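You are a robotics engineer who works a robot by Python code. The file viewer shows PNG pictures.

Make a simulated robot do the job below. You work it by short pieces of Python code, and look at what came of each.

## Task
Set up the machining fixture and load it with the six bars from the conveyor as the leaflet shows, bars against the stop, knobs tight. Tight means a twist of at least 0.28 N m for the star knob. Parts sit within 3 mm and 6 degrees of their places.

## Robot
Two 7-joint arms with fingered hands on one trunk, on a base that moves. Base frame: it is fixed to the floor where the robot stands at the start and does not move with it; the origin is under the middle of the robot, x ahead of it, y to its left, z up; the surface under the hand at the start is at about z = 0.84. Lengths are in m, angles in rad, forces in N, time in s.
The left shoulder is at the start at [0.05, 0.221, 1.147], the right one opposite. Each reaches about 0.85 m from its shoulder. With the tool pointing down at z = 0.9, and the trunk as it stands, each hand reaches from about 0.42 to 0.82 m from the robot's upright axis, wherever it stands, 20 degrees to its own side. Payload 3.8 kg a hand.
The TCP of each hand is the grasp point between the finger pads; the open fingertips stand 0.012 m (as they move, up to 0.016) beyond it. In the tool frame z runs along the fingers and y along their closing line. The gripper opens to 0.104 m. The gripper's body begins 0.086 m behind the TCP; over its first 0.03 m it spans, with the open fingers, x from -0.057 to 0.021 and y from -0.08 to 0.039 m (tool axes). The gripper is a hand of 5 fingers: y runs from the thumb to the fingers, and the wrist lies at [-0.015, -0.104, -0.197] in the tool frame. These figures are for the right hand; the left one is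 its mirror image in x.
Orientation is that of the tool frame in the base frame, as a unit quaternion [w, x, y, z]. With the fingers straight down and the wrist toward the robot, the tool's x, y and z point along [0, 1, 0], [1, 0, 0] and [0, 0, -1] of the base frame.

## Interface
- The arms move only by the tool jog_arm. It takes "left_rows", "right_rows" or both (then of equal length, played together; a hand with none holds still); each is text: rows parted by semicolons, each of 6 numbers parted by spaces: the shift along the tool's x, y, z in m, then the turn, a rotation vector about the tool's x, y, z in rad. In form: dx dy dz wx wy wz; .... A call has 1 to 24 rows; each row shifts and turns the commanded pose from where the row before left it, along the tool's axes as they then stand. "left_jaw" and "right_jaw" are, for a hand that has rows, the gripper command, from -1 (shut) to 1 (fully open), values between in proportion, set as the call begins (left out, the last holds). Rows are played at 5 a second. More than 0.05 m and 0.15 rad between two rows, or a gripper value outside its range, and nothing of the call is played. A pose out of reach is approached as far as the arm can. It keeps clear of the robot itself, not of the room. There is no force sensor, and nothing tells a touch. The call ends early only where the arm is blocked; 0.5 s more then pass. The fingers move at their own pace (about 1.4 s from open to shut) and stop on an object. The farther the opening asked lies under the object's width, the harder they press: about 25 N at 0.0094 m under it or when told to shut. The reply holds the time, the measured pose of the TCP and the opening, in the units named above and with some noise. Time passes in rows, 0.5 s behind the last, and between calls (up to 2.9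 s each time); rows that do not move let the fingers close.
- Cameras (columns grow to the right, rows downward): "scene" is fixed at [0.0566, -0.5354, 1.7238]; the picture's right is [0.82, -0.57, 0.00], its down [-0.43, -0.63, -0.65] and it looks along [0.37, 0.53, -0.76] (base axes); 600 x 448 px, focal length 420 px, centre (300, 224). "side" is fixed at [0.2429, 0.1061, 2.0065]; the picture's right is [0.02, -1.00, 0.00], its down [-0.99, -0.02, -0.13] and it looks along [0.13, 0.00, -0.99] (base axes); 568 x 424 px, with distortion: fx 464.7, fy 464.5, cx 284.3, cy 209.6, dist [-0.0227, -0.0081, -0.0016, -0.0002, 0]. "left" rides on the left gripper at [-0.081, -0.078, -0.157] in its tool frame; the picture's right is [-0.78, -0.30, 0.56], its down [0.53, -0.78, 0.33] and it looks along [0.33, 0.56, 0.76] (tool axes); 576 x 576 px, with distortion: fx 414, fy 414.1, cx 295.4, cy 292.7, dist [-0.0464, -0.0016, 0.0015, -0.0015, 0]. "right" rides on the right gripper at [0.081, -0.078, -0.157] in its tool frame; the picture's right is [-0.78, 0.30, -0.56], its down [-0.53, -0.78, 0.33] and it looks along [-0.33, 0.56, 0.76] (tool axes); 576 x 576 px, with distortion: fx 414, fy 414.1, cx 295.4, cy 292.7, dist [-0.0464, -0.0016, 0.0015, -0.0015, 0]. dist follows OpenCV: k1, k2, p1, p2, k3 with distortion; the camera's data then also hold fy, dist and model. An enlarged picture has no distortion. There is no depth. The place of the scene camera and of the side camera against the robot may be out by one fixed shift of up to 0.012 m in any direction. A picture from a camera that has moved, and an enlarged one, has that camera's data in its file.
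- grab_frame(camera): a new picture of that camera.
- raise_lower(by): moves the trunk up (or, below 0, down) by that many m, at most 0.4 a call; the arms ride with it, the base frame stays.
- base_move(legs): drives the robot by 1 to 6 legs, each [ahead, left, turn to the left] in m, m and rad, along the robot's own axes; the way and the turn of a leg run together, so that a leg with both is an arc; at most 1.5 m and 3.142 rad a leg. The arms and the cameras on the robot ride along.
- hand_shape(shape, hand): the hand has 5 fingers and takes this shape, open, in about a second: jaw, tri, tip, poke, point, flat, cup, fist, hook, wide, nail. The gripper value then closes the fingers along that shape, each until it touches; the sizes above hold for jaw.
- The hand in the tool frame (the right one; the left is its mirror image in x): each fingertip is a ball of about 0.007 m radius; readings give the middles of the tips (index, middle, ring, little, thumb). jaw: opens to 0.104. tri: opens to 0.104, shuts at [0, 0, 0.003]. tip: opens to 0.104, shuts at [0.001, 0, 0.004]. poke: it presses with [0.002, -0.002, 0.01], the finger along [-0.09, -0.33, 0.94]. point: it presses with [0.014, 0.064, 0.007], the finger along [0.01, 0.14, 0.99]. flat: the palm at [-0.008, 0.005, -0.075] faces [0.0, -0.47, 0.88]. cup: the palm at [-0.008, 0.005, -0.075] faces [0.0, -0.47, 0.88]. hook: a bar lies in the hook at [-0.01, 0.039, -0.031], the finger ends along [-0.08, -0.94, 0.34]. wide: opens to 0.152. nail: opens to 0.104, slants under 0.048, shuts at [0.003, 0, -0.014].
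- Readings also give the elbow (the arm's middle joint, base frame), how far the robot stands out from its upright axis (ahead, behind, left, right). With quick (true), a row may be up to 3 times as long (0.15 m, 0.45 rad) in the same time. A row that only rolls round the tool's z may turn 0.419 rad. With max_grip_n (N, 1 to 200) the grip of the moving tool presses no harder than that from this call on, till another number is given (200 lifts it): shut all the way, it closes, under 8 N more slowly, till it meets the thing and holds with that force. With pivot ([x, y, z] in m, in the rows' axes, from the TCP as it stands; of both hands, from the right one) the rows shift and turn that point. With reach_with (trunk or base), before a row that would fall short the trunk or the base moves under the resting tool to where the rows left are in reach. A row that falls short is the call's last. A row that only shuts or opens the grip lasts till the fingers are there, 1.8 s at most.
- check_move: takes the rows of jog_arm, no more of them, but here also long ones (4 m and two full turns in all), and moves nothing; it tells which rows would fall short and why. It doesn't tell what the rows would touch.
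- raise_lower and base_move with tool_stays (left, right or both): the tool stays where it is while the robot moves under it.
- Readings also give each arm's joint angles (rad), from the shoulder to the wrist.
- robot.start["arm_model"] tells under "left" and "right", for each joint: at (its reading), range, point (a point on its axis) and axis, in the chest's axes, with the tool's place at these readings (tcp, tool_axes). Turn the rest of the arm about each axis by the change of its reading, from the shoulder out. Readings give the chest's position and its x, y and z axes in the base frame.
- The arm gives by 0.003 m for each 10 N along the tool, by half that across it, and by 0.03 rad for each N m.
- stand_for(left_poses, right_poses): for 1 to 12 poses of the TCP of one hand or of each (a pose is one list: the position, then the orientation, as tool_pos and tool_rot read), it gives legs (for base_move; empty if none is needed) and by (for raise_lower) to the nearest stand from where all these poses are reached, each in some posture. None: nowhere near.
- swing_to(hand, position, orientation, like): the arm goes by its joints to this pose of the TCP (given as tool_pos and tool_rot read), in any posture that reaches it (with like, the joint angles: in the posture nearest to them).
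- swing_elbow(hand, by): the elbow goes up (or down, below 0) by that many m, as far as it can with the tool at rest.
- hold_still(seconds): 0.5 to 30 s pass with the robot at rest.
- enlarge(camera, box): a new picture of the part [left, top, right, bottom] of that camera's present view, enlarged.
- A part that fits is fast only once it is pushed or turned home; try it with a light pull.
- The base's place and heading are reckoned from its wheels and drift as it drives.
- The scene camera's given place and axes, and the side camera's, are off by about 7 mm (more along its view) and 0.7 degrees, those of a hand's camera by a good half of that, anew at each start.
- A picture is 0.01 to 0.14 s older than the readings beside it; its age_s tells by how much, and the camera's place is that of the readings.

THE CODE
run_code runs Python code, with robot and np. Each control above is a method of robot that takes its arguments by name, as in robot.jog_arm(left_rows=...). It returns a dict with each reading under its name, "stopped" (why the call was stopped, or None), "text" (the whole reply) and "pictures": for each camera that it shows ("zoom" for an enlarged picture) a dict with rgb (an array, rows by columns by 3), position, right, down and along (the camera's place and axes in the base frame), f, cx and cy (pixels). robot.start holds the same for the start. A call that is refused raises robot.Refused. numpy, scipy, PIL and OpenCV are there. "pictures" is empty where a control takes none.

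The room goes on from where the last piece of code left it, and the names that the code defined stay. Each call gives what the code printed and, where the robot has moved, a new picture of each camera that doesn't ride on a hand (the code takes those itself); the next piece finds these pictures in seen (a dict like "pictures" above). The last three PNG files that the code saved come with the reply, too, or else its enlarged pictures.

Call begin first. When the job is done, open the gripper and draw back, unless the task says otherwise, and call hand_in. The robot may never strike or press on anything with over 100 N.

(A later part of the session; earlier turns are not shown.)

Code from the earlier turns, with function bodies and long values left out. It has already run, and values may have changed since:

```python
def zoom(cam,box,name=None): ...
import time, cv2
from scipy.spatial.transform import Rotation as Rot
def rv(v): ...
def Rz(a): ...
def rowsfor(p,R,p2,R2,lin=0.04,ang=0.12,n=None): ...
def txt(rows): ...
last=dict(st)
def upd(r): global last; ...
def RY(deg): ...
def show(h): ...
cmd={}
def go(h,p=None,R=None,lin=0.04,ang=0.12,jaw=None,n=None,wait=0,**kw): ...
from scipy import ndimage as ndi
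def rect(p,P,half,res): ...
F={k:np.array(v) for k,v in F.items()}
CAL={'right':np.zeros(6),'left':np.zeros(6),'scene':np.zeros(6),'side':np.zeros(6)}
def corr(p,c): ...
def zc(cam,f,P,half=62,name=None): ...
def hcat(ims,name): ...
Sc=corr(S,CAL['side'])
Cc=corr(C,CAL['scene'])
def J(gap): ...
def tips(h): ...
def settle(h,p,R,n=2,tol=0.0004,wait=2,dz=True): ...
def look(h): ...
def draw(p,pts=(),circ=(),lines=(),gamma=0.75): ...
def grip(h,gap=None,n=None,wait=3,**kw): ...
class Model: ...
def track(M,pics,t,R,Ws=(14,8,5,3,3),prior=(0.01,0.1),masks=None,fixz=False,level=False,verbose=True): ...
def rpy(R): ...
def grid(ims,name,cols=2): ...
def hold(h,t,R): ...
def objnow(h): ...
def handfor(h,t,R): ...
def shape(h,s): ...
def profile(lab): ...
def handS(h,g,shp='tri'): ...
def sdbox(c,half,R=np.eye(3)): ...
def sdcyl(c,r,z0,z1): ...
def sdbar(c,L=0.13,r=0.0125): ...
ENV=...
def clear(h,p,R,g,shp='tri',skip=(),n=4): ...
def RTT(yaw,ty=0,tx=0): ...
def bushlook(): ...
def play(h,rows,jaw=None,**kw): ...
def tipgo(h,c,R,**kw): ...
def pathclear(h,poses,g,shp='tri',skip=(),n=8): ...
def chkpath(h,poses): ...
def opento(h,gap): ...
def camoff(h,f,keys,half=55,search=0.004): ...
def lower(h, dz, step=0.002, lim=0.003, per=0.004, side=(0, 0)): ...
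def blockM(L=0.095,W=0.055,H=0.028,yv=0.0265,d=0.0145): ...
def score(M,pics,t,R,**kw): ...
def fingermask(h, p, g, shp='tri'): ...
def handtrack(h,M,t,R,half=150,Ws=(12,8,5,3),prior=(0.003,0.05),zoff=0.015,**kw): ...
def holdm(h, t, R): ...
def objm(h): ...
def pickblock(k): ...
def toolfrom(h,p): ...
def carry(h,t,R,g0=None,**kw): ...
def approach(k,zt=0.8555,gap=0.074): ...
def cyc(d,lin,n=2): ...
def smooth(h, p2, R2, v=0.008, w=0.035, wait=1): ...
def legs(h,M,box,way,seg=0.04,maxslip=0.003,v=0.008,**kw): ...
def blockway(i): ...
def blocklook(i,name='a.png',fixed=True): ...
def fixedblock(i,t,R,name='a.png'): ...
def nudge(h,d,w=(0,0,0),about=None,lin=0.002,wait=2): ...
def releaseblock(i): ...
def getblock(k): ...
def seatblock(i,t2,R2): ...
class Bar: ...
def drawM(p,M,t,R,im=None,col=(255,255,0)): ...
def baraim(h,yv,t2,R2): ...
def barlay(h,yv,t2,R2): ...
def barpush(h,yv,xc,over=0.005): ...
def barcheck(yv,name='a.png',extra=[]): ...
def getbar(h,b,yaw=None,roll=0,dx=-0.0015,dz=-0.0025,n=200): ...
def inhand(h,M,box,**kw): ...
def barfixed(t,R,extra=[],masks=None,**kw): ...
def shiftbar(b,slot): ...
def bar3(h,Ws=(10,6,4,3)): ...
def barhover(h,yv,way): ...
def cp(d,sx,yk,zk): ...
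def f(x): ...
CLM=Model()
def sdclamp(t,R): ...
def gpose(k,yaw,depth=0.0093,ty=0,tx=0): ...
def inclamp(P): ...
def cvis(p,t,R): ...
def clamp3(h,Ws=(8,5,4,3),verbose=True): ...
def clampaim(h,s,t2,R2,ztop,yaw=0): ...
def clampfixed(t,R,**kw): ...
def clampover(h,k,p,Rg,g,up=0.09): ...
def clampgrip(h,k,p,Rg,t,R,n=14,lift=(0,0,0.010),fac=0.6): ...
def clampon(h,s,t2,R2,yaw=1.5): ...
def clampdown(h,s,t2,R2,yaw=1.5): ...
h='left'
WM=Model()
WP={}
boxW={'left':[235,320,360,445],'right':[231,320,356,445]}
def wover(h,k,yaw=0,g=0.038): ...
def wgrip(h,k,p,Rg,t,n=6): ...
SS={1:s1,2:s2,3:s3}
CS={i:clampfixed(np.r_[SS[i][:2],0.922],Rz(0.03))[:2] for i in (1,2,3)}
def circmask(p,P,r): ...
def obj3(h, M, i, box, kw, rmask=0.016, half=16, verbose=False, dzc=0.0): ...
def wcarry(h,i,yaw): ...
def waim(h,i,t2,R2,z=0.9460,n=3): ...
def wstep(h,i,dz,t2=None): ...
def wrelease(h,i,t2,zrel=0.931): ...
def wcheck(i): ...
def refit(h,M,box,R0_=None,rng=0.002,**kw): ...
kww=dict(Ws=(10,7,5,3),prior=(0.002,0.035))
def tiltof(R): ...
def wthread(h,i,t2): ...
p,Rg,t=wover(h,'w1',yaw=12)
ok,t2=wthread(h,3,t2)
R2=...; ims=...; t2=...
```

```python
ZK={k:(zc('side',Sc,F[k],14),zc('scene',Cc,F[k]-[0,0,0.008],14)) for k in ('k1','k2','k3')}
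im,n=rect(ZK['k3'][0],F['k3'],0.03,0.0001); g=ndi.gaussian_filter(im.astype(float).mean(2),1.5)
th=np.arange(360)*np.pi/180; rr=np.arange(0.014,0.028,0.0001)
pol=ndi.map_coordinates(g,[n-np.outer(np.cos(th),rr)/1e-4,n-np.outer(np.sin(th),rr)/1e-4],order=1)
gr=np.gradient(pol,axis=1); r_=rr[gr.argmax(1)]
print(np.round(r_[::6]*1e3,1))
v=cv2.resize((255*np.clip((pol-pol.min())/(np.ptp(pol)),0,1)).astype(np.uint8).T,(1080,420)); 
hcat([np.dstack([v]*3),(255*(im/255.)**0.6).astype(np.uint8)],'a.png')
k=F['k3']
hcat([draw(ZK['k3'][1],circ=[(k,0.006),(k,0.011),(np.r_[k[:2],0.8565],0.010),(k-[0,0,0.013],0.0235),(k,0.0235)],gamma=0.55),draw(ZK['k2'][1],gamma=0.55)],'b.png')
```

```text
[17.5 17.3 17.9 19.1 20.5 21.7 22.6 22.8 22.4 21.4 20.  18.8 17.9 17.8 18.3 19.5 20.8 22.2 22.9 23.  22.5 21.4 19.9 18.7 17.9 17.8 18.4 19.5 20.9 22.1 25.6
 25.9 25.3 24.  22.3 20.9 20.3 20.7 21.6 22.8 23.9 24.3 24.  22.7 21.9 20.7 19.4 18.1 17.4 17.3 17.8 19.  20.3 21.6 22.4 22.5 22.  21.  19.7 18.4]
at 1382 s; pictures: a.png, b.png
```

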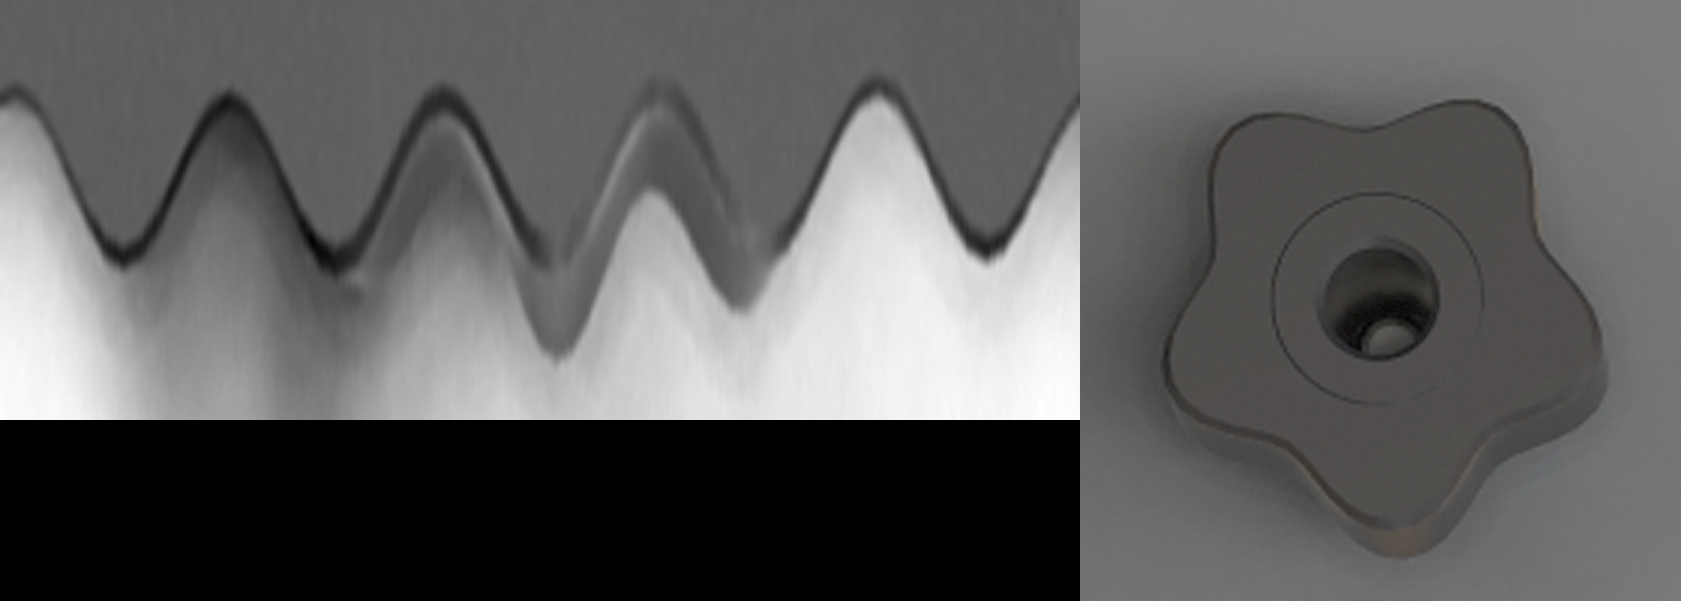

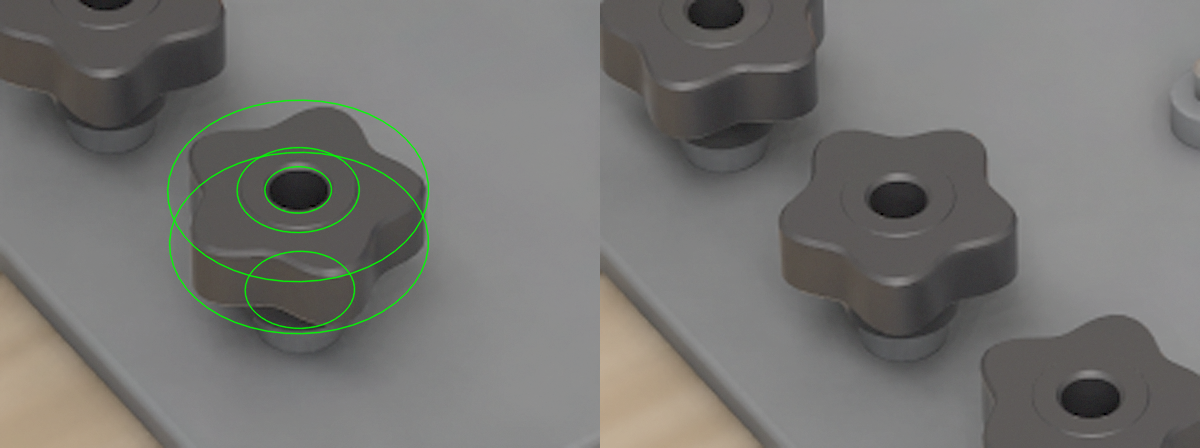

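```python
def knobM(r0=0.0201,a=0.0026,th=0.0135):
    M=Model()
    for t_ in np.arange(100)*2*np.pi/100:
        r=r0+a*np.cos(5*t_); dr=-5*a*np.sin(5*t_); e=np.array([np.cos(t_),np.sin(t_),0]); e2=np.array([-e[1],e[0],0]); T=dr*e+r*e2; T/=np.linalg.norm(T); N=np.array([T[1],-T[0],0])
        M.P.append(r*e-0.0002*N+[0,0,-0.0006]); M.T.append(T); M.N1.append((0,0,1)); M.N2.append((0,0,1))
        M.P.append(r*e-0.0002*N+[0,0,-th+0.0004]); M.T.append(T); M.N1.append(N); M.N2.append(N)
    M.circle((0,0,-0.0004),0.0058,n=28); return M.done()
KM=knobM()
def kfit(pics,t,yaws=range(0,72,9),masks=None,level=True,prior=(0.002,0.1),Ws=(12,8,5,3),**kw):
    res=[score(KM,pics,t,Rz(np.radians(y)),Ws=Ws,prior=prior,level=level,masks=masks,**kw) for y in yaws]
    n,t2,R2=max(res,key=lambda r:r[0]); return t2,R2,n
KP={}; ims=[]
for k in ('k1','k2','k3'):
    t,R,n=kfit(list(ZK[k]),F[k]); t,R=track(KM,list(ZK[k]),t,R,Ws=(4,3),prior=(0.002,0.05)); KP[k]=(t,R); ims.append(drawM(ZK[k][1],KM,t,R))
hcat(ims,'a.png')
def yawscan(h,i,y0,z=0.955):
    s=np.r_[SS[i][:2],z]; out=[]
    for sg in (1,-1):
        p,R=cmd[h]; mid=np.array([0.42,0.5*(p[1]+s[1]),1.0]); rows=rowsfor(p,R,mid,RY(y0),n=2)+rowsfor(mid,RY(y0),s,RY(y0),n=2)+[np.r_[0,0,0,0,0,-sg*np.radians(12)]]*20
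        txt_=robot.check_move(**{h+'_rows':txt(rows)})['text'].split('\n')[0]
        import re; m=re.search(r'row (\d+)',txt_); out.append((y0+sg*12*(int(m.group(1))-5),txt_[txt_.find('('):][:60]) if m else (y0+sg*240,''))
    return out
for i in (1,2,3): print('left',i,yawscan('left',i,-60)); print('right',i,yawscan('right',i,60))
```

```text
track [0.538  0.3257 0.8821] rot deg [ 1.09 -0.39 -0.22]  inl ['124/169', '113/179']
track [0.538  0.2618 0.8821] rot deg [ 1.18 -0.17 20.09]  inl ['104/170', '117/170']
track [0.5378 0.1981 0.882 ] rot deg [ 0.27 -0.91 39.48]  inl ['110/169', '105/176']
left 1 [(84, '(row 17: joint 6, 7 at its end (1 is at the shoulder); short'), (-264, '(row 22: joint 7 at its end (1 is at the shoulder); short by')]
right 1 [(264, '(row 22: joint 7 at its end (1 is at the shoulder); short by'), (-84, '(row 17: joint 6, 7 at its end (1 is at the shoulder); short')]
left 2 [(60, "(row 15: the arm would meet the robot's body; short by 0.0 m"), (-180, "(row 15: the arm would meet the robot's body; short by 0.0 m")]
right 2 [(252, '(row 21: joint 7 at its end (1 is at the shoulder); short by'), (-84, '(row 17: joint 6, 7 at its end (1 is at the shoulder); short')]
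left 3 [(-12, "(row 9: the arm would meet the robot's body; short by 0.0 m "), (-120, "(row 10: the arm would meet the robot's body; short by 0.0 m")]
right 3 [(240, '(row 20: joint 7 at its end (1 is at the shoulder); short by'), (-108, '(row 19: joint 6, 7 at its end (1 is at the shoulder); short')]
at 1382 s; pictures: scene, side, a.png
```

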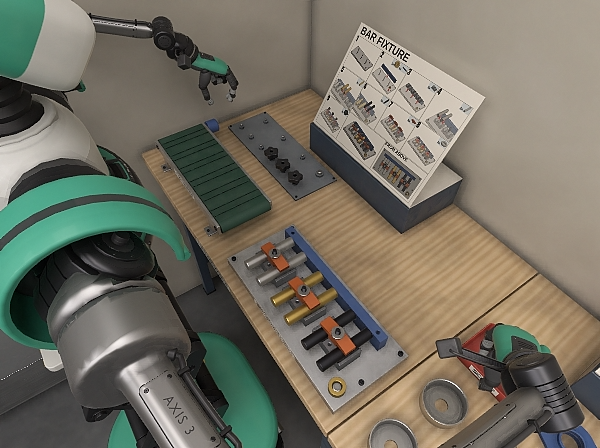

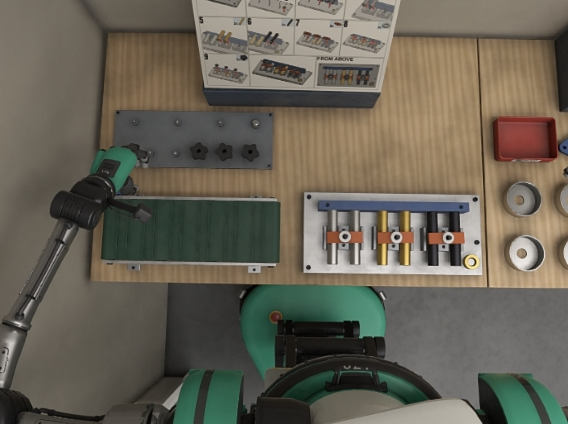

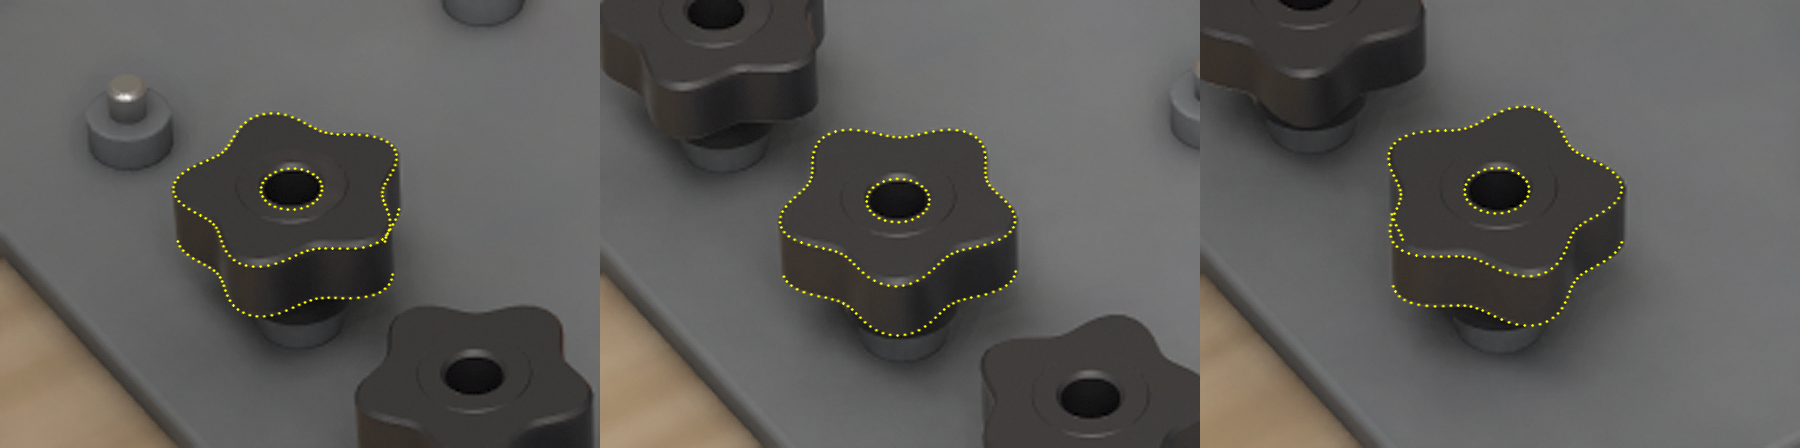

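```python
boxK={'left':[215,295,385,465],'right':[206,295,376,465]}
kwk=dict(Ws=(10,7,5,3),prior=(0.002,0.05))
KG=np.array([0,-0.001,-0.003])   # knob top centre in the tool frame when gripped
def kover(h,k,yaw,g=0.058):
    Rg=RY(yaw); t0,R0k=KP[k]; p=t0-Rg@KG
    way=[(p+[0,0,0.08],Rg),(p,Rg)]; c=chkpath(h,way); pc=pathclear(h,[cmd[h]]+way,g,skip=(k,)); print(c,pc); assert c.startswith('every') and pc[0]>2
    go(h,p+[0,0,0.08],Rg,jaw=J(g),max_grip_n=200); go(h,p+[0,0,0.02],Rg,lin=0.02,wait=3); settle(h,p+[0,0,0.02],Rg,n=1); show(h); tips(h)
    sh=15 if h=='left' else -15; b=boxK[h]; z=corr(zoom(h,[b[0]+sh,b[1]+10,b[2]+sh,b[3]+10]),CAL[h])
    t,R=track(KM,[z],t0,Rz(np.radians(rpy(R0k)[2])),Ws=(14,8,5,3),prior=(0.002,0.02),level=True,masks=[fingermask(h,z,g)]); print('off',t-t0)
    return p,Rg,t,R,drawM(z,KM,t,R)
def kgrip(h,k,p,Rg,t,R,i0,n=8,lift=0.012):
    d=0.6*(t-KP[k][0]); assert np.linalg.norm(d)<0.0025
    go(h,cmd[h][0]-[0,0,0.02]+d,lin=0.005,wait=3); settle(h,p+d,Rg,n=2); show(h)
    holdm(h,t,R); t,R,z0=inhand(h,KM,boxK[h],level=True,**kwk); i1=drawM(z0,KM,t,R)
    grip(h,n=n,wait=5); t,R,z1=refit(h,KM,boxK[h],rng=0.001); i2=drawM(z1,KM,t,R)
    go(h,cmd[h][0]+[0,0,lift],lin=0.002,wait=2); t,R,z2=inhand(h,KM,boxK[h],**kwk)
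    upd(robot.hold_still(seconds=3)); t,R,z2=inhand(h,KM,boxK[h],**kwk); tips(h)
    grid([i0,i1,i2,drawM(z2,KM,t,R)],'a.png'); ENV.pop(k,None)
h='left'
kgrip(h,'k1',*kover(h,'k1',0))
```

```text
every row is in reach (19.6, 'tray')
left [0.5404 0.3251 0.8993] yaw -0.08 tilt 0.16 -0.32 gap 0.0574 q [ 0.85  0.99 -1.3   1.44  0.75 -0.64  0.77] t 1386.1
left tri gap 0.0574 [[-0.0073, 0.0366, 0.0038], [0.0091, 0.0359, 0.0042], [0.0255, -0.0075, -0.0547], [0.0358, -0.0082, -0.0617], [0.0003, -0.0372, 0.0027]]
track [0.5382 0.3258 0.8834] rot deg [ 0.   -0.   -0.08]  inl ['95/163']
off [0.0002 0.0001 0.0013]
left [0.5389 0.3245 0.8797] yaw 0.00 tilt 0.08 -0.24 gap 0.0574 q [ 0.82  0.95 -1.3   1.38  0.72 -0.6   0.77] t 1389.0
track [0.5367 0.3253 0.8837] rot deg [-0.03 -0.06 -0.04]  inl ['93/164']
   in hand [ 0.46 -2.64 -4.25] [-0.   -0.    0.01] gap 0.0574
left tri gap 0.0366 [[-0.0078, 0.0227, 0.0042], [0.0084, 0.026, 0.0047], [0.0262, -0.006, -0.0645], [0.0372, -0.0064, -0.0701], [0.0005, -0.0273, 0.0023]]
[51, 69, 68, 62, 68, 67, 64, 61, 66] [0.5379 0.3261 0.8824] [ 0.7 -0.3  2.4] in hand [ 1.4 -1.3 -3.2]
track [0.5388 0.3264 0.8943] rot deg [ 0.85 -0.15  2.34]  inl ['64/108']
   in hand [ 1.53 -1.25 -2.97] [ 0.09  0.14 -0.08] gap 0.0366
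track [0.5388 0.3267 0.8941] rot deg [ 0.35 -0.59  0.81]  inl ['59/105']
   in hand [ 1.97 -1.27 -2.92] [-0.43 -0.48  1.52] gap 0.0359
left tri gap 0.0359 [[-0.0096, 0.0229, 0.0038], [0.0084, 0.026, 0.0047], [0.0249, -0.0041, -0.0662], [0.0369, -0.0068, -0.0702], [0.0015, -0.027, 0.0031]]
at 1397 s; pictures: scene, side, a.png
```

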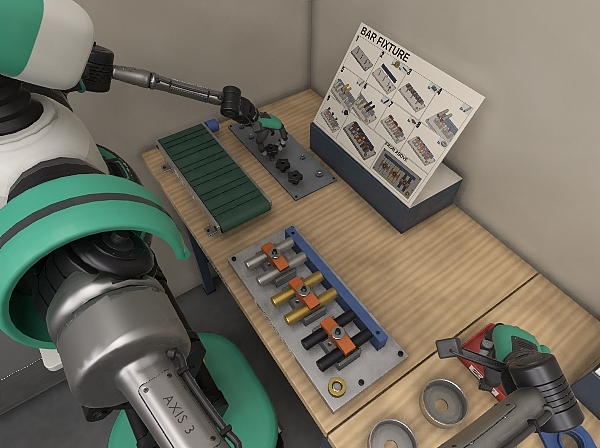

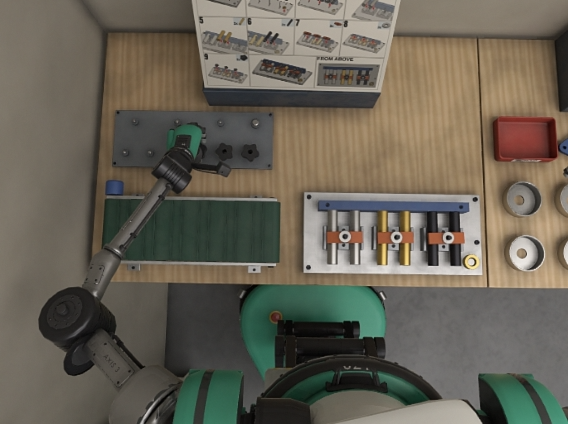

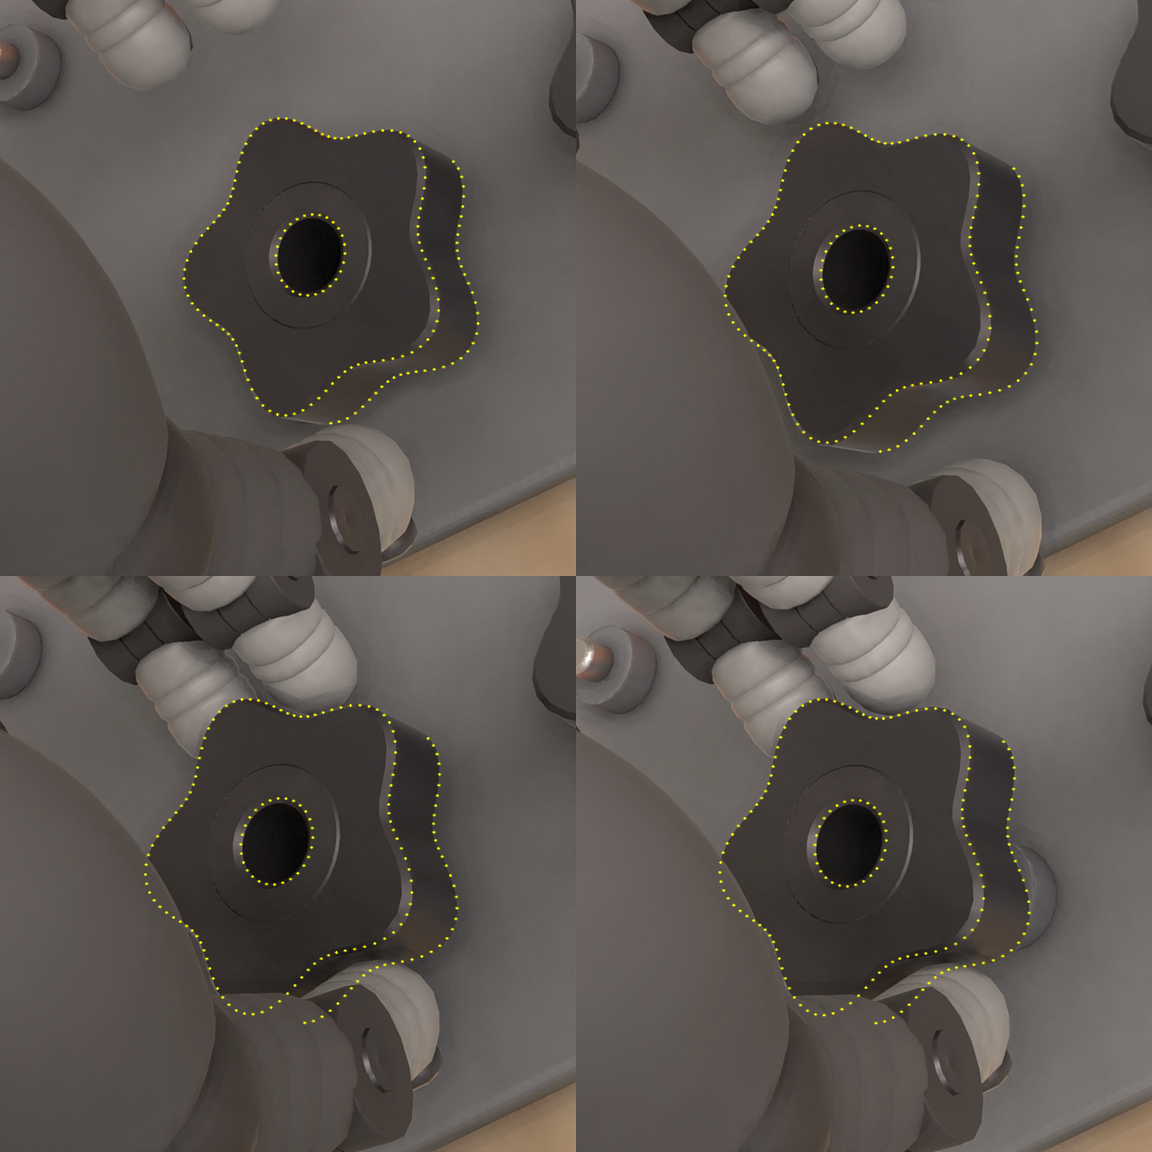

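```python
KH=0.0255
def carry(h,way,gmin,v=0.01):
    for w in way:
        p1,R1=handfor(h,*w); p0,R0_=cmd[h]; n=int(np.ceil(max(np.linalg.norm(p1-p0),1e-4)/0.12)); wv=Rot.from_matrix(R1@R0_.T).as_rotvec(); n=max(n,int(np.ceil(np.linalg.norm(wv)/0.7)))
        for s_ in np.arange(1,n+1)/n:
            smooth(h,p0+(p1-p0)*s_,rv(wv*s_)@R0_,v=v); g=last[h+'_finger_gap']; print(g,end=' ')
            if g<gmin: raise RuntimeError('slipping')
    show(h)
def kcarry(h,i,yaw):
    t0,R0c=objnow(h); s=SS[i]; Rz_=lambda a:Rz(np.radians(a))@R0c
    way=[(t0+[0,0,0.04],R0c),(np.array([0.50,min(0.15,t0[1]),0.965]),Rz_(0.3*yaw)),(np.array([0.43,s[1]+0.02,0.985]),Rz_(yaw)),(np.r_[s[:2],0.985],Rz_(yaw)),(np.r_[s[:2],0.974],Rz_(yaw))]
    P=[handfor(h,*w) for w in way]+[handfor(h,np.r_[s[:2],0.952],Rz_(yaw))]; c=chkpath(h,P); pc=pathclear(h,P,0.036); print(c,pc); assert c.startswith('every') and pc[0]>2
    carry(h,way,0.026)
def k3v(h,i,verbose=False): return obj3(h,KM,i,boxK[h],kwk,rmask=0.026,half=20,verbose=verbose,dzc=-0.008)
kcarry(h,1,5); refit(h,KM,boxK[h],rng=0.001); t2,R2,ims=k3v(h,1,True); hcat(ims,'a.png')
```

```text
every row is in reach (13.1, 'st1')
0.0359 0.0362 0.0362 0.0362 0.0362 0.0362 0.0362 left [ 0.3274 -0.0355  0.9708] yaw 4.94 tilt -0.15 -0.17 gap 0.0362 q [ 0.78  0.37 -1.49  2.06  0.16 -1.75  1.59] t 1412.8
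[61, 61, 57, 60, 61, 55, 44, 58, 42] [ 0.3264 -0.0332  0.9759] [-0.1 -0.9  7.3] in hand [ 1.4 -1.7 -3.4]
   in hand [ 1.45 -1.69 -3.37] [-0.    0.02 -0.03] gap 0.0362
track [ 0.3282 -0.0317  0.9216] rot deg [0.27 0.19 1.2 ]  inl ['99/118']
track [ 0.3256 -0.0331  0.976 ] rot deg [-0.23 -1.    7.14]  inl ['61/117', '57/105']
  hand [ 0.3264 -0.0332  0.9759] cam off [ 1.1 -0.1 -0.4] joint [ 0.3256 -0.0331  0.976 ] [-0.2 -1.   7.1] to stud mm [-2.7 -1.9 37.2]
at 1413 s; pictures: scene, side, a.png
```

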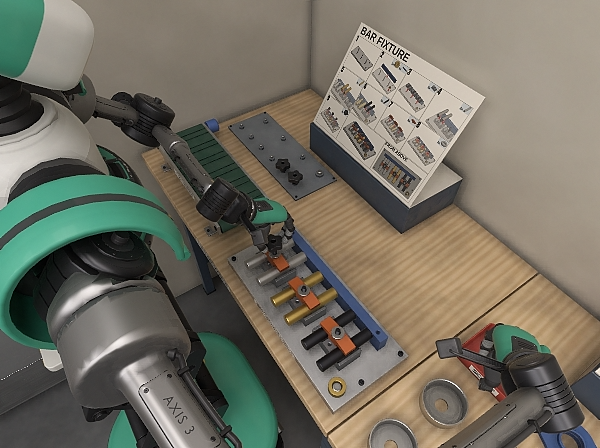

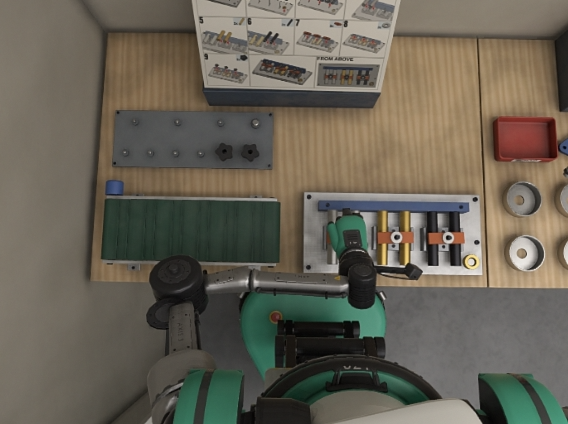

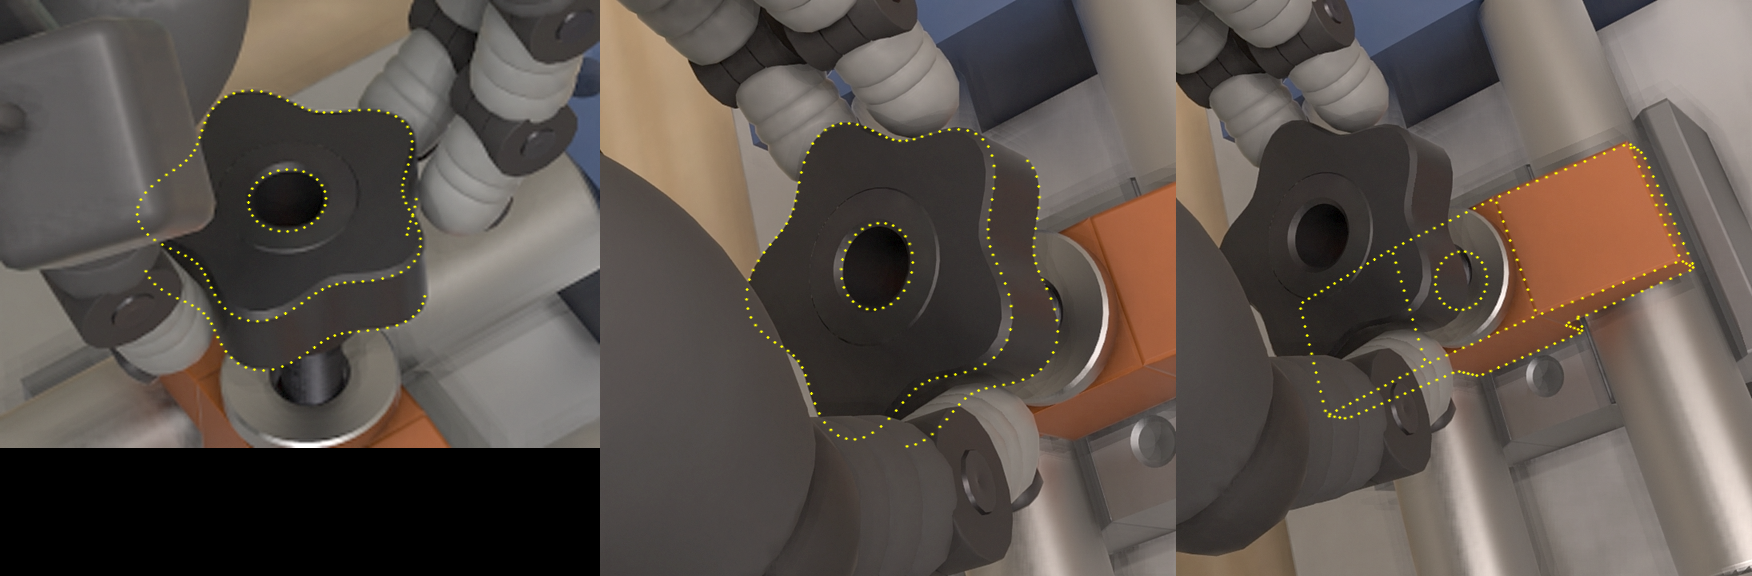

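```python
camT={'right':np.array([0.081,-0.078,-0.157]),'left':np.array([-0.081,-0.078,-0.157])}
for yw,tx,c in [(140,-20,(0.56,-0.42,1.06)),(130,-20,(0.53,-0.44,1.06)),(120,-20,(0.52,-0.44,1.06)),(150,-15,(0.58,-0.38,1.07))]:
    R_=RTT(yw,0,tx); p_=np.array(c)-R_@camT['right']; al=R_@np.array([-0.33,0.56,0.76]); d=SS[1]-c; d/=np.linalg.norm(d)
    uv=414*np.array([d@(R_@[-0.78,0.30,-0.56]),d@(R_@[-0.53,-0.78,0.33])])/(d@al)+[295,293]
    print(yw,p_,np.round(uv),clear('right',p_,R_,0.036,n=2),chkpath('right',[((0.48,-0.42,1.04),RY(90)),(p_,R_)])[:110])
```

```text
140 [ 0.5148 -0.2763  0.9391] [368. 186.] [(76.4, 'rail'), (77.9, 'table')] right hand would fall short: row 17, 18, 19, 20, 21, 22, 23, 24 (row 17: the arm is stretched; short by 0.005 
130 [ 0.5104 -0.2907  0.9391] [340. 157.] [(74.3, 'rail'), (77.9, 'table')] right hand would fall short: row 18, 19, 20, 21, 22, 23, 24 (row 18: the arm is stretched; short by 0.01 m and
120 [ 0.5267 -0.2895  0.9391] [290. 111.] [(77.9, 'table'), (91.5, 'rail')] right hand would fall short: row 18, 19, 20, 21, 22, 23, 24 (row 18: the arm is stretched; short by 0.008 m an
150 [ 0.5201 -0.2519  0.9385] [405. 195.] [(78.6, 'rail'), (79.4, 'table')] right hand would fall short: row 18, 19, 20, 21, 22, 23, 24 (row 18: the arm is stretched; short by 0.017 m an
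at 1413 s; pictures: scene, side
```

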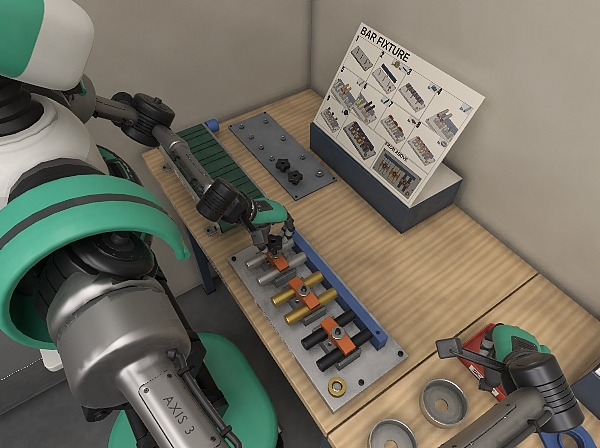

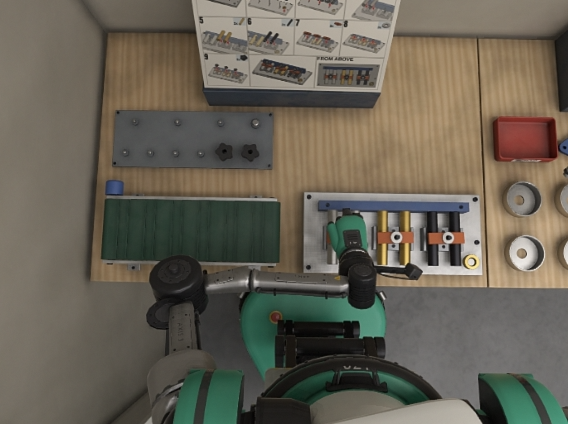

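```python
def viewpose(yw,tx,c,tgt):
    R_=RTT(yw,0,tx); p_=np.array(c)-R_@camT['right']; al=R_@np.array([-0.33,0.56,0.76]); d=tgt-np.array(c); d/=np.linalg.norm(d)
    return p_,R_,414*np.array([d@(R_@[-0.78,0.30,-0.56]),d@(R_@[-0.53,-0.78,0.33])])/(d@al)+[295,293]
for yw,tx,c in [(105,-20,(0.45,-0.44,1.08)),(100,-20,(0.42,-0.44,1.08)),(95,-20,(0.40,-0.46,1.09))]:
    p_,R_,uv=viewpose(yw,tx,c,SS[1]); c_=chkpath('right',[((0.46,-0.42,1.04),RY(80)),(p_,R_)]); pc=pathclear('right',[cmd['right'],((0.46,-0.42,1.04),RY(80)),(p_,R_)],0.036); print(yw,p_,np.round(uv),pc,c_[:100])
    if c_.startswith('every') and pc[0]>20:
        go('right',(0.46,-0.42,1.04),RY(80)); go('right',p_,R_,wait=3); break
fr=look('right'); show('right')
zr=zc('right',fr,SS[1]+[0,0,0.005],48); hcat([draw(fr),drawM(zr,KM,t2,R2,drawM(zr,CLM,*CS[1]))],'a.png')
```

```text
105 [ 0.4954 -0.2964  0.9591] [234. 100.] (79.6, 'rail') right hand would fall short: row 24 (row 24: the arm is stretched; short by 0.012 m and 0.052 rad; t
100 [ 0.4777 -0.3009  0.9591] [226.  96.] (68.5, 'rail') every row is in reach
right [ 0.4757 -0.3021  0.9631] yaw 100.02 tilt 19.46 3.56 gap 0.0338 q [ 1.    0.71 -1.14  0.62  2.22 -1.64 -2.01] t 1416.5
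at 1417 s; pictures: scene, side, a.png
```

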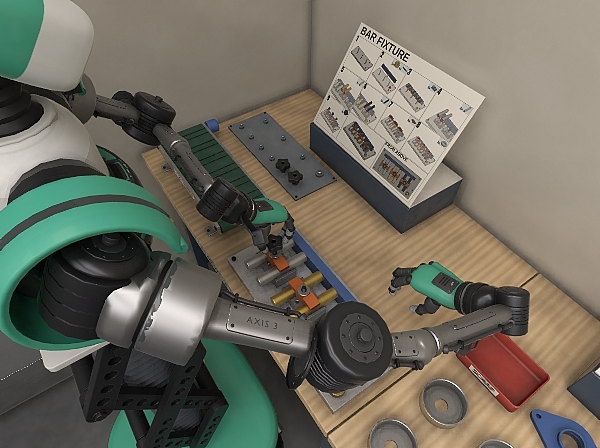

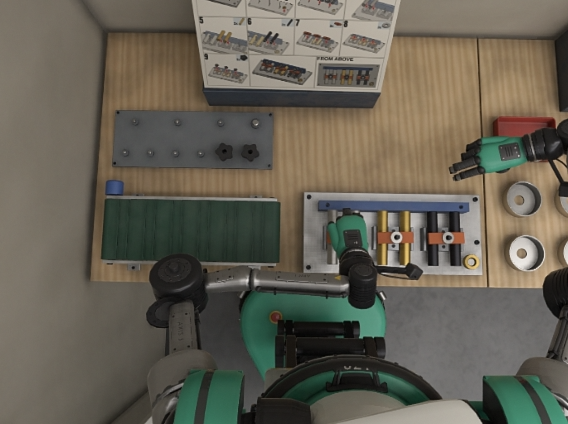

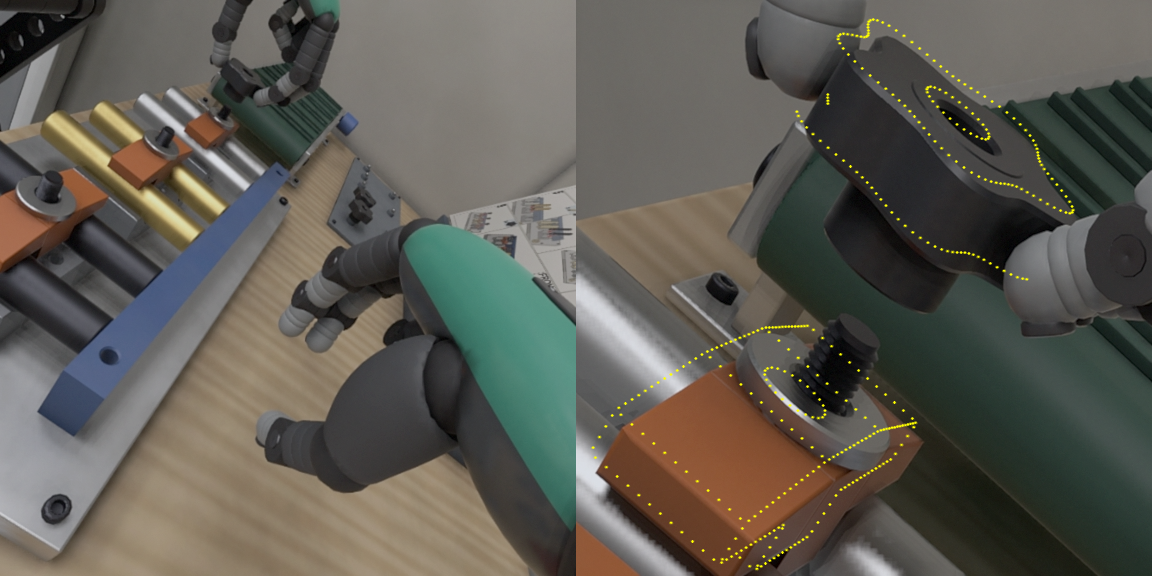

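```python
KM=knobM(); KM.P,KM.T,KM.N1,KM.N2=[list(x) for x in (KM.P,KM.T,KM.N1,KM.N2)]
KM2=Model(); KM2.P,KM2.T,KM2.N1,KM2.N2=[list(x) for x in (KM.P,KM.T,KM.N1,KM.N2)]; KM.done()
for t_ in np.arange(40)*2*np.pi/40:
    e=np.array([np.cos(t_),np.sin(t_),0]); KM2.P.append(0.0103*e+[0,0,-KH+0.0004]); KM2.T.append([-e[1],e[0],0]); KM2.N1.append(e); KM2.N2.append(e)
KM2.done()
def kvis(p,t,R):
    m=Model.vis(KM2,p,t,R); v=np.asarray(p['position'])-t
    if v[2]/np.linalg.norm(v)>0.6: m[-40:]=False
    return m
KM2.vis=kvis
OBS={'off':np.array([0,0,0.003])}
def obsview(o,i,multi=False,half=48):
    f=look(o); z=zc(o,f,SS[i]+[0,0,0.003],half); t0,R0_=CS[i]; d=t0-np.asarray(z['position']); d/=np.linalg.norm(d); e1=np.cross(d,[0,0,1]); e1/=np.linalg.norm(e1); e2=np.cross(e1,d)
    starts=[a*e1+b*e2 for a in (-0.003,0,0.003) for b in (-0.004,-0.002,0,0.002,0.004)] if multi else [OBS['off']]
    cm=circmask(z,SS[i]+[0,0,-0.006],0.016)
    res=[score(CLM,[z],t0+s_,R0_,Ws=(12,8,5,3),prior=(0.002,0.001),masks=[cm]) for s_ in starts]; n,t,R=max(res,key=lambda r:r[0]); off=t-t0; off-=d*(off@d)*0.7; OBS['off']=off
    z=dict(z); z['position']=np.asarray(z['position'])-off; return z,n
def k4v(h,i,multi=False,verbose=False):
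    o='right' if h=='left' else 'left'; g=last[h+'_finger_gap']; t,R,z=inhand(h,KM,boxK[h],verbose=False,**kwk)
    zo,n=obsview(o,i,multi); pics=[zc('scene',Cc,t-[0,0,0.008],20),zo,zc('side',Sc,t,18)]; ms=[fingermask(h,q,g) for q in pics]
    t1,R1=track(KM2,pics,t,R,Ws=(12,8,5,3),prior=(0.002,0.02),masks=ms,verbose=verbose)
    z2=dict(z); z2['position']=np.asarray(z['position'])+(t1-t)
    t2,R2=track(KM2,pics+[z2],t1,R1,Ws=(4,3),prior=(0.002,0.04),masks=ms+[fingermask(h,z,g)],verbose=verbose)
    b=t2+R2@[0,0,-KH]; print('  knob top',t2,np.round(rpy(R2),1),'hub to stud top mm',np.round((b-SS[i])*1e3,1),'obs',n,np.round(OBS['off']*1e3,1),'hand-joint',np.round((t-t2)*1e3,1))
    return t2,R2,[drawM(pics[0],KM2,t2,R2),drawM(zo,KM2,t2,R2,drawM(zo,CLM,*CS[i],im=draw(zo,circ=[(SS[i],0.004)]),col=(0,255,255))),drawM(z2,KM2,t2,R2)]
def kaim(h,i,t2,R2,dz=0.002,n=3,fn=None):
    for k in range(n):
        w=np.degrees(np.cross(R2[:,2],[0,0,1])); b=t2+R2@[0,0,-KH]; nudge(h,SS[i]+[0,0,dz]-b,0.7*w,about=b)
        t2,R2,ims=(fn or k4v)(h,i); e=(t2+R2@[0,0,-KH]-SS[i])[:2]
        if np.linalg.norm(e)<0.0006 and tiltof(R2)<1.5: break
    hcat(ims,'a.png'); return t2,R2
t2,R2,ims=k4v(h,1,True,True); hcat(ims,'b.png')
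t2,R2=kaim(h,1,t2,R2)
```

```text
in hand [ 1.36 -1.78 -3.56] [ 0.01 -0.13  0.02] gap 0.0362
track [ 0.3263 -0.0335  0.9759] rot deg [0.4  0.45 7.87]  inl ['75/120', '73/165']
track [ 0.3263 -0.0336  0.976 ] rot deg [0.38 0.27 7.91]  inl ['72/119', '67/166', '59/115']
  knob top [ 0.3263 -0.0336  0.976 ] [0.4 0.3 7.9] hub to stud top mm [-2.  -2.2 11.6] obs 113 [ 3.2 -2.5 -0.4] hand-joint [ 0.7 -0.2  0.3]
   in hand [ 1.33 -1.77 -3.58] [0.11 0.02 0.04] gap 0.0362
  knob top [ 0.3287 -0.0301  0.9658] [0.3 0.4 8. ] hub to stud top mm [0.3 1.3 1.5] obs 117 [ 3.2 -2.5 -0.2] hand-joint [0.5 0.1 0.6]
   in hand [ 1.3  -1.8  -3.65] [ 0.05 -0.02 -0.02] gap 0.0362
  knob top [ 0.3282 -0.031   0.9663] [-0.  -0.3  7.8] hub to stud top mm [0.1 0.2 1.9] obs 115 [ 3.2 -2.5 -0.2] hand-joint [-0.4  0.4  0.2]
at 1419 s; pictures: scene, side, b.png, a.png
```

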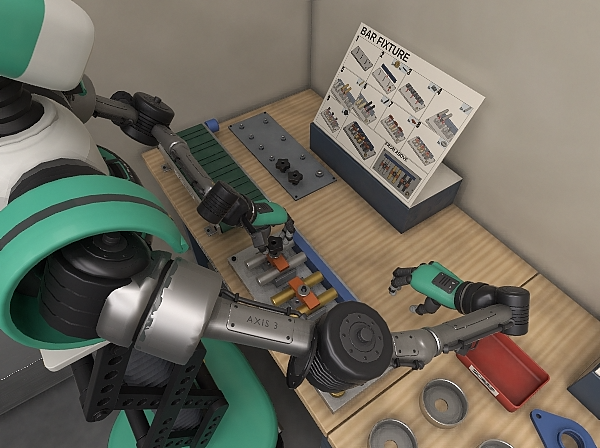

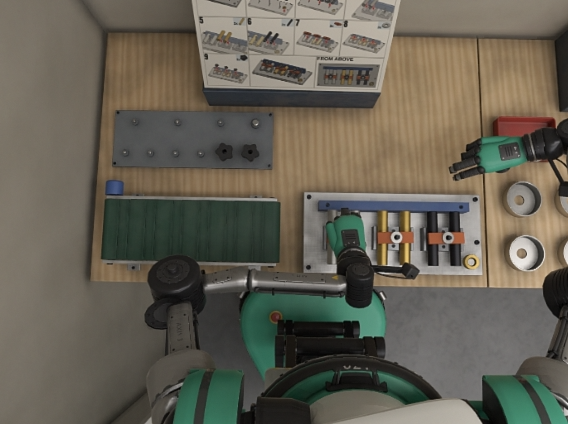

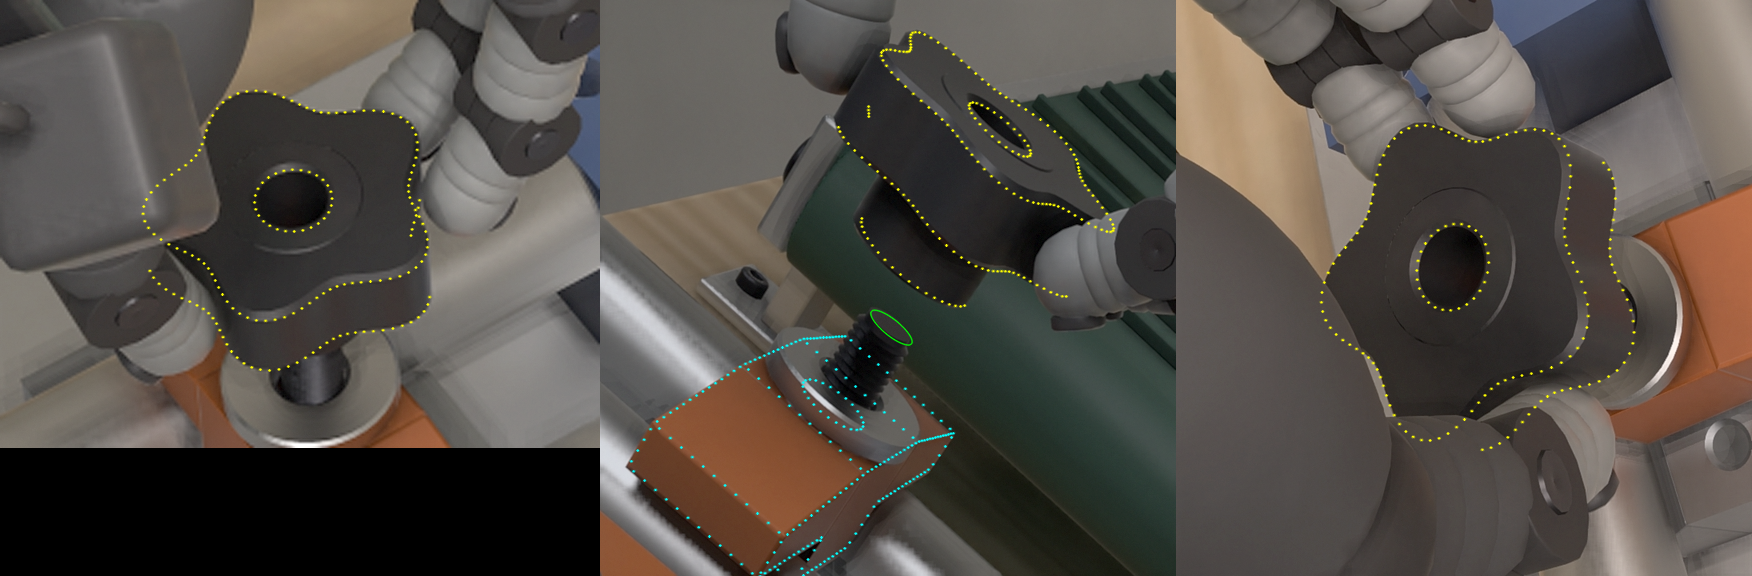

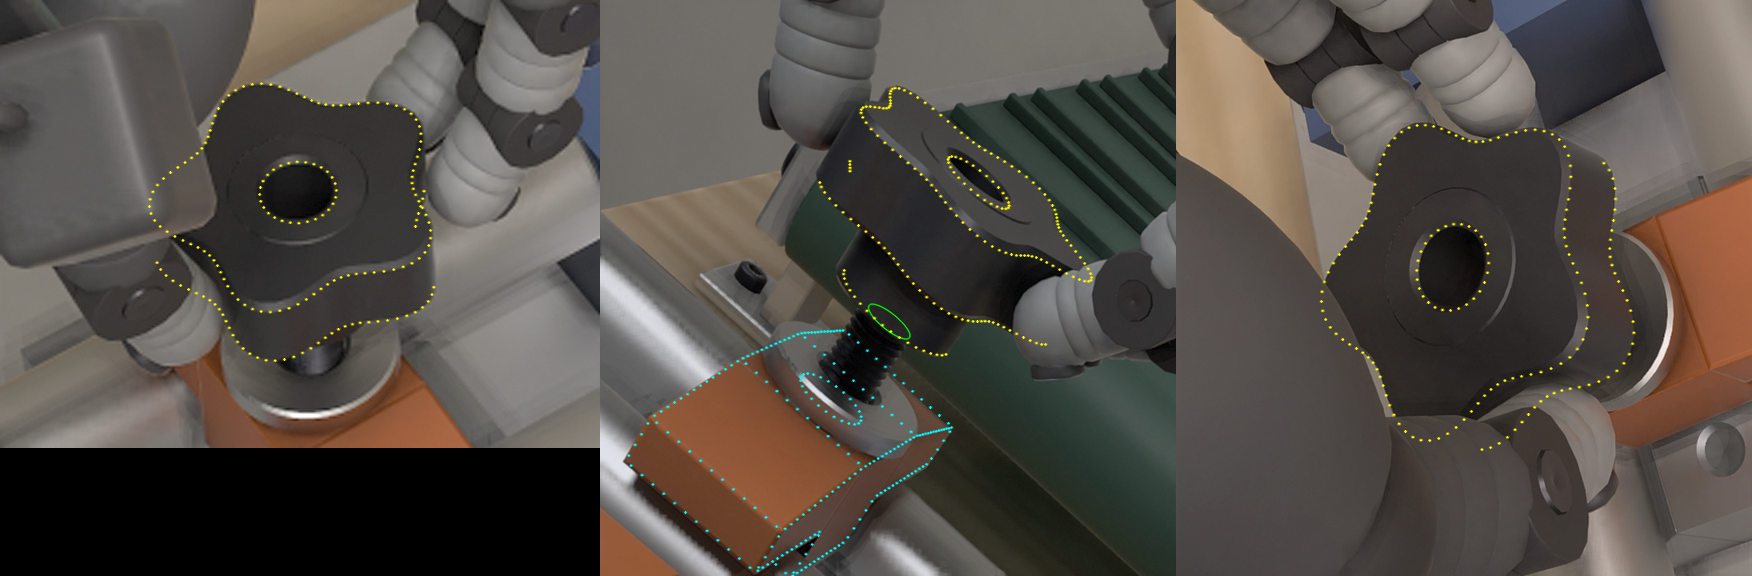

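```python
z0=cmd[h][0][2]; zk=t2[2]
for k in range(5):
    go(h,cmd[h][0]+np.r_[0.4*(SS[1]-t2)[:2],-0.002],lin=0.001,wait=2); t2,R2,ims=k4v(h,1); lag=(t2[2]-zk)-(cmd[h][0][2]-z0); print('   cmd down %.1f lag %.1f'%((z0-cmd[h][0][2])*1e3,lag*1e3))
    if lag>0.002 or tiltof(R2)>4: break
hcat(ims,'a.png'); show(h)
```

```text
in hand [ 1.48 -1.46 -3.1 ] [-0.48 -0.22  0.29] gap 0.0362
  knob top [ 0.3281 -0.032   0.9645] [0.1 0.  8. ] hub to stud top mm [-0.1 -0.8  0.2] obs 113 [ 3.2 -2.5 -0.2] hand-joint [-0.7  0.6 -0.1]
   cmd down 2.0 lag 0.2
   in hand [ 1.38 -1.75 -3.5 ] [ 0.35  0.25 -0.31] gap 0.0362
  knob top [ 0.3282 -0.0308  0.9625] [0.1 0.  8. ] hub to stud top mm [-0.   0.4 -1.8] obs 113 [ 3.2 -2.5 -0.3] hand-joint [-0.4 -0.3 -0.3]
   cmd down 4.0 lag 0.2
   in hand [ 1.34 -1.73 -3.56] [ 0.19  0.07 -0.13] gap 0.0362
  knob top [ 0.3282 -0.0313  0.9609] [-0.6 -1.   7.4] hub to stud top mm [ 0.4 -0.3 -3.5] obs 113 [ 3.1 -2.5 -0.2] hand-joint [-0.1  0.2  0.5]
   cmd down 6.0 lag 0.6
   in hand [ 1.12 -1.83 -3.42] [0.09 1.25 0.07] gap 0.0361
  knob top [ 0.3285 -0.0315  0.9582] [ 1.1 -0.1  7.7] hub to stud top mm [ 0.3  0.2 -6.2] obs 112 [ 3.2 -2.5 -0.2] hand-joint [ 0.9  0.  -0.2]
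   cmd down 8.0 lag -0.1
   in hand [ 1.22 -1.42 -3.74] [-0.11 -0.    0.14] gap 0.0361
  knob top [ 0.3284 -0.0315  0.9582] [ 1.2 -0.   7.7] hub to stud top mm [ 0.2  0.3 -6.2] obs 116 [ 3.2 -2.4 -0.3] hand-joint [ 0.7  1.1 -0.4]
   cmd down 10.0 lag 1.9
left [ 0.3295 -0.0338  0.9542] yaw 4.87 tilt -0.47 -0.51 gap 0.0361 q [ 0.78  0.38 -1.52  2.03  0.14 -1.7   1.61] t 1424.4
at 1424 s; pictures: scene, side, a.png
```

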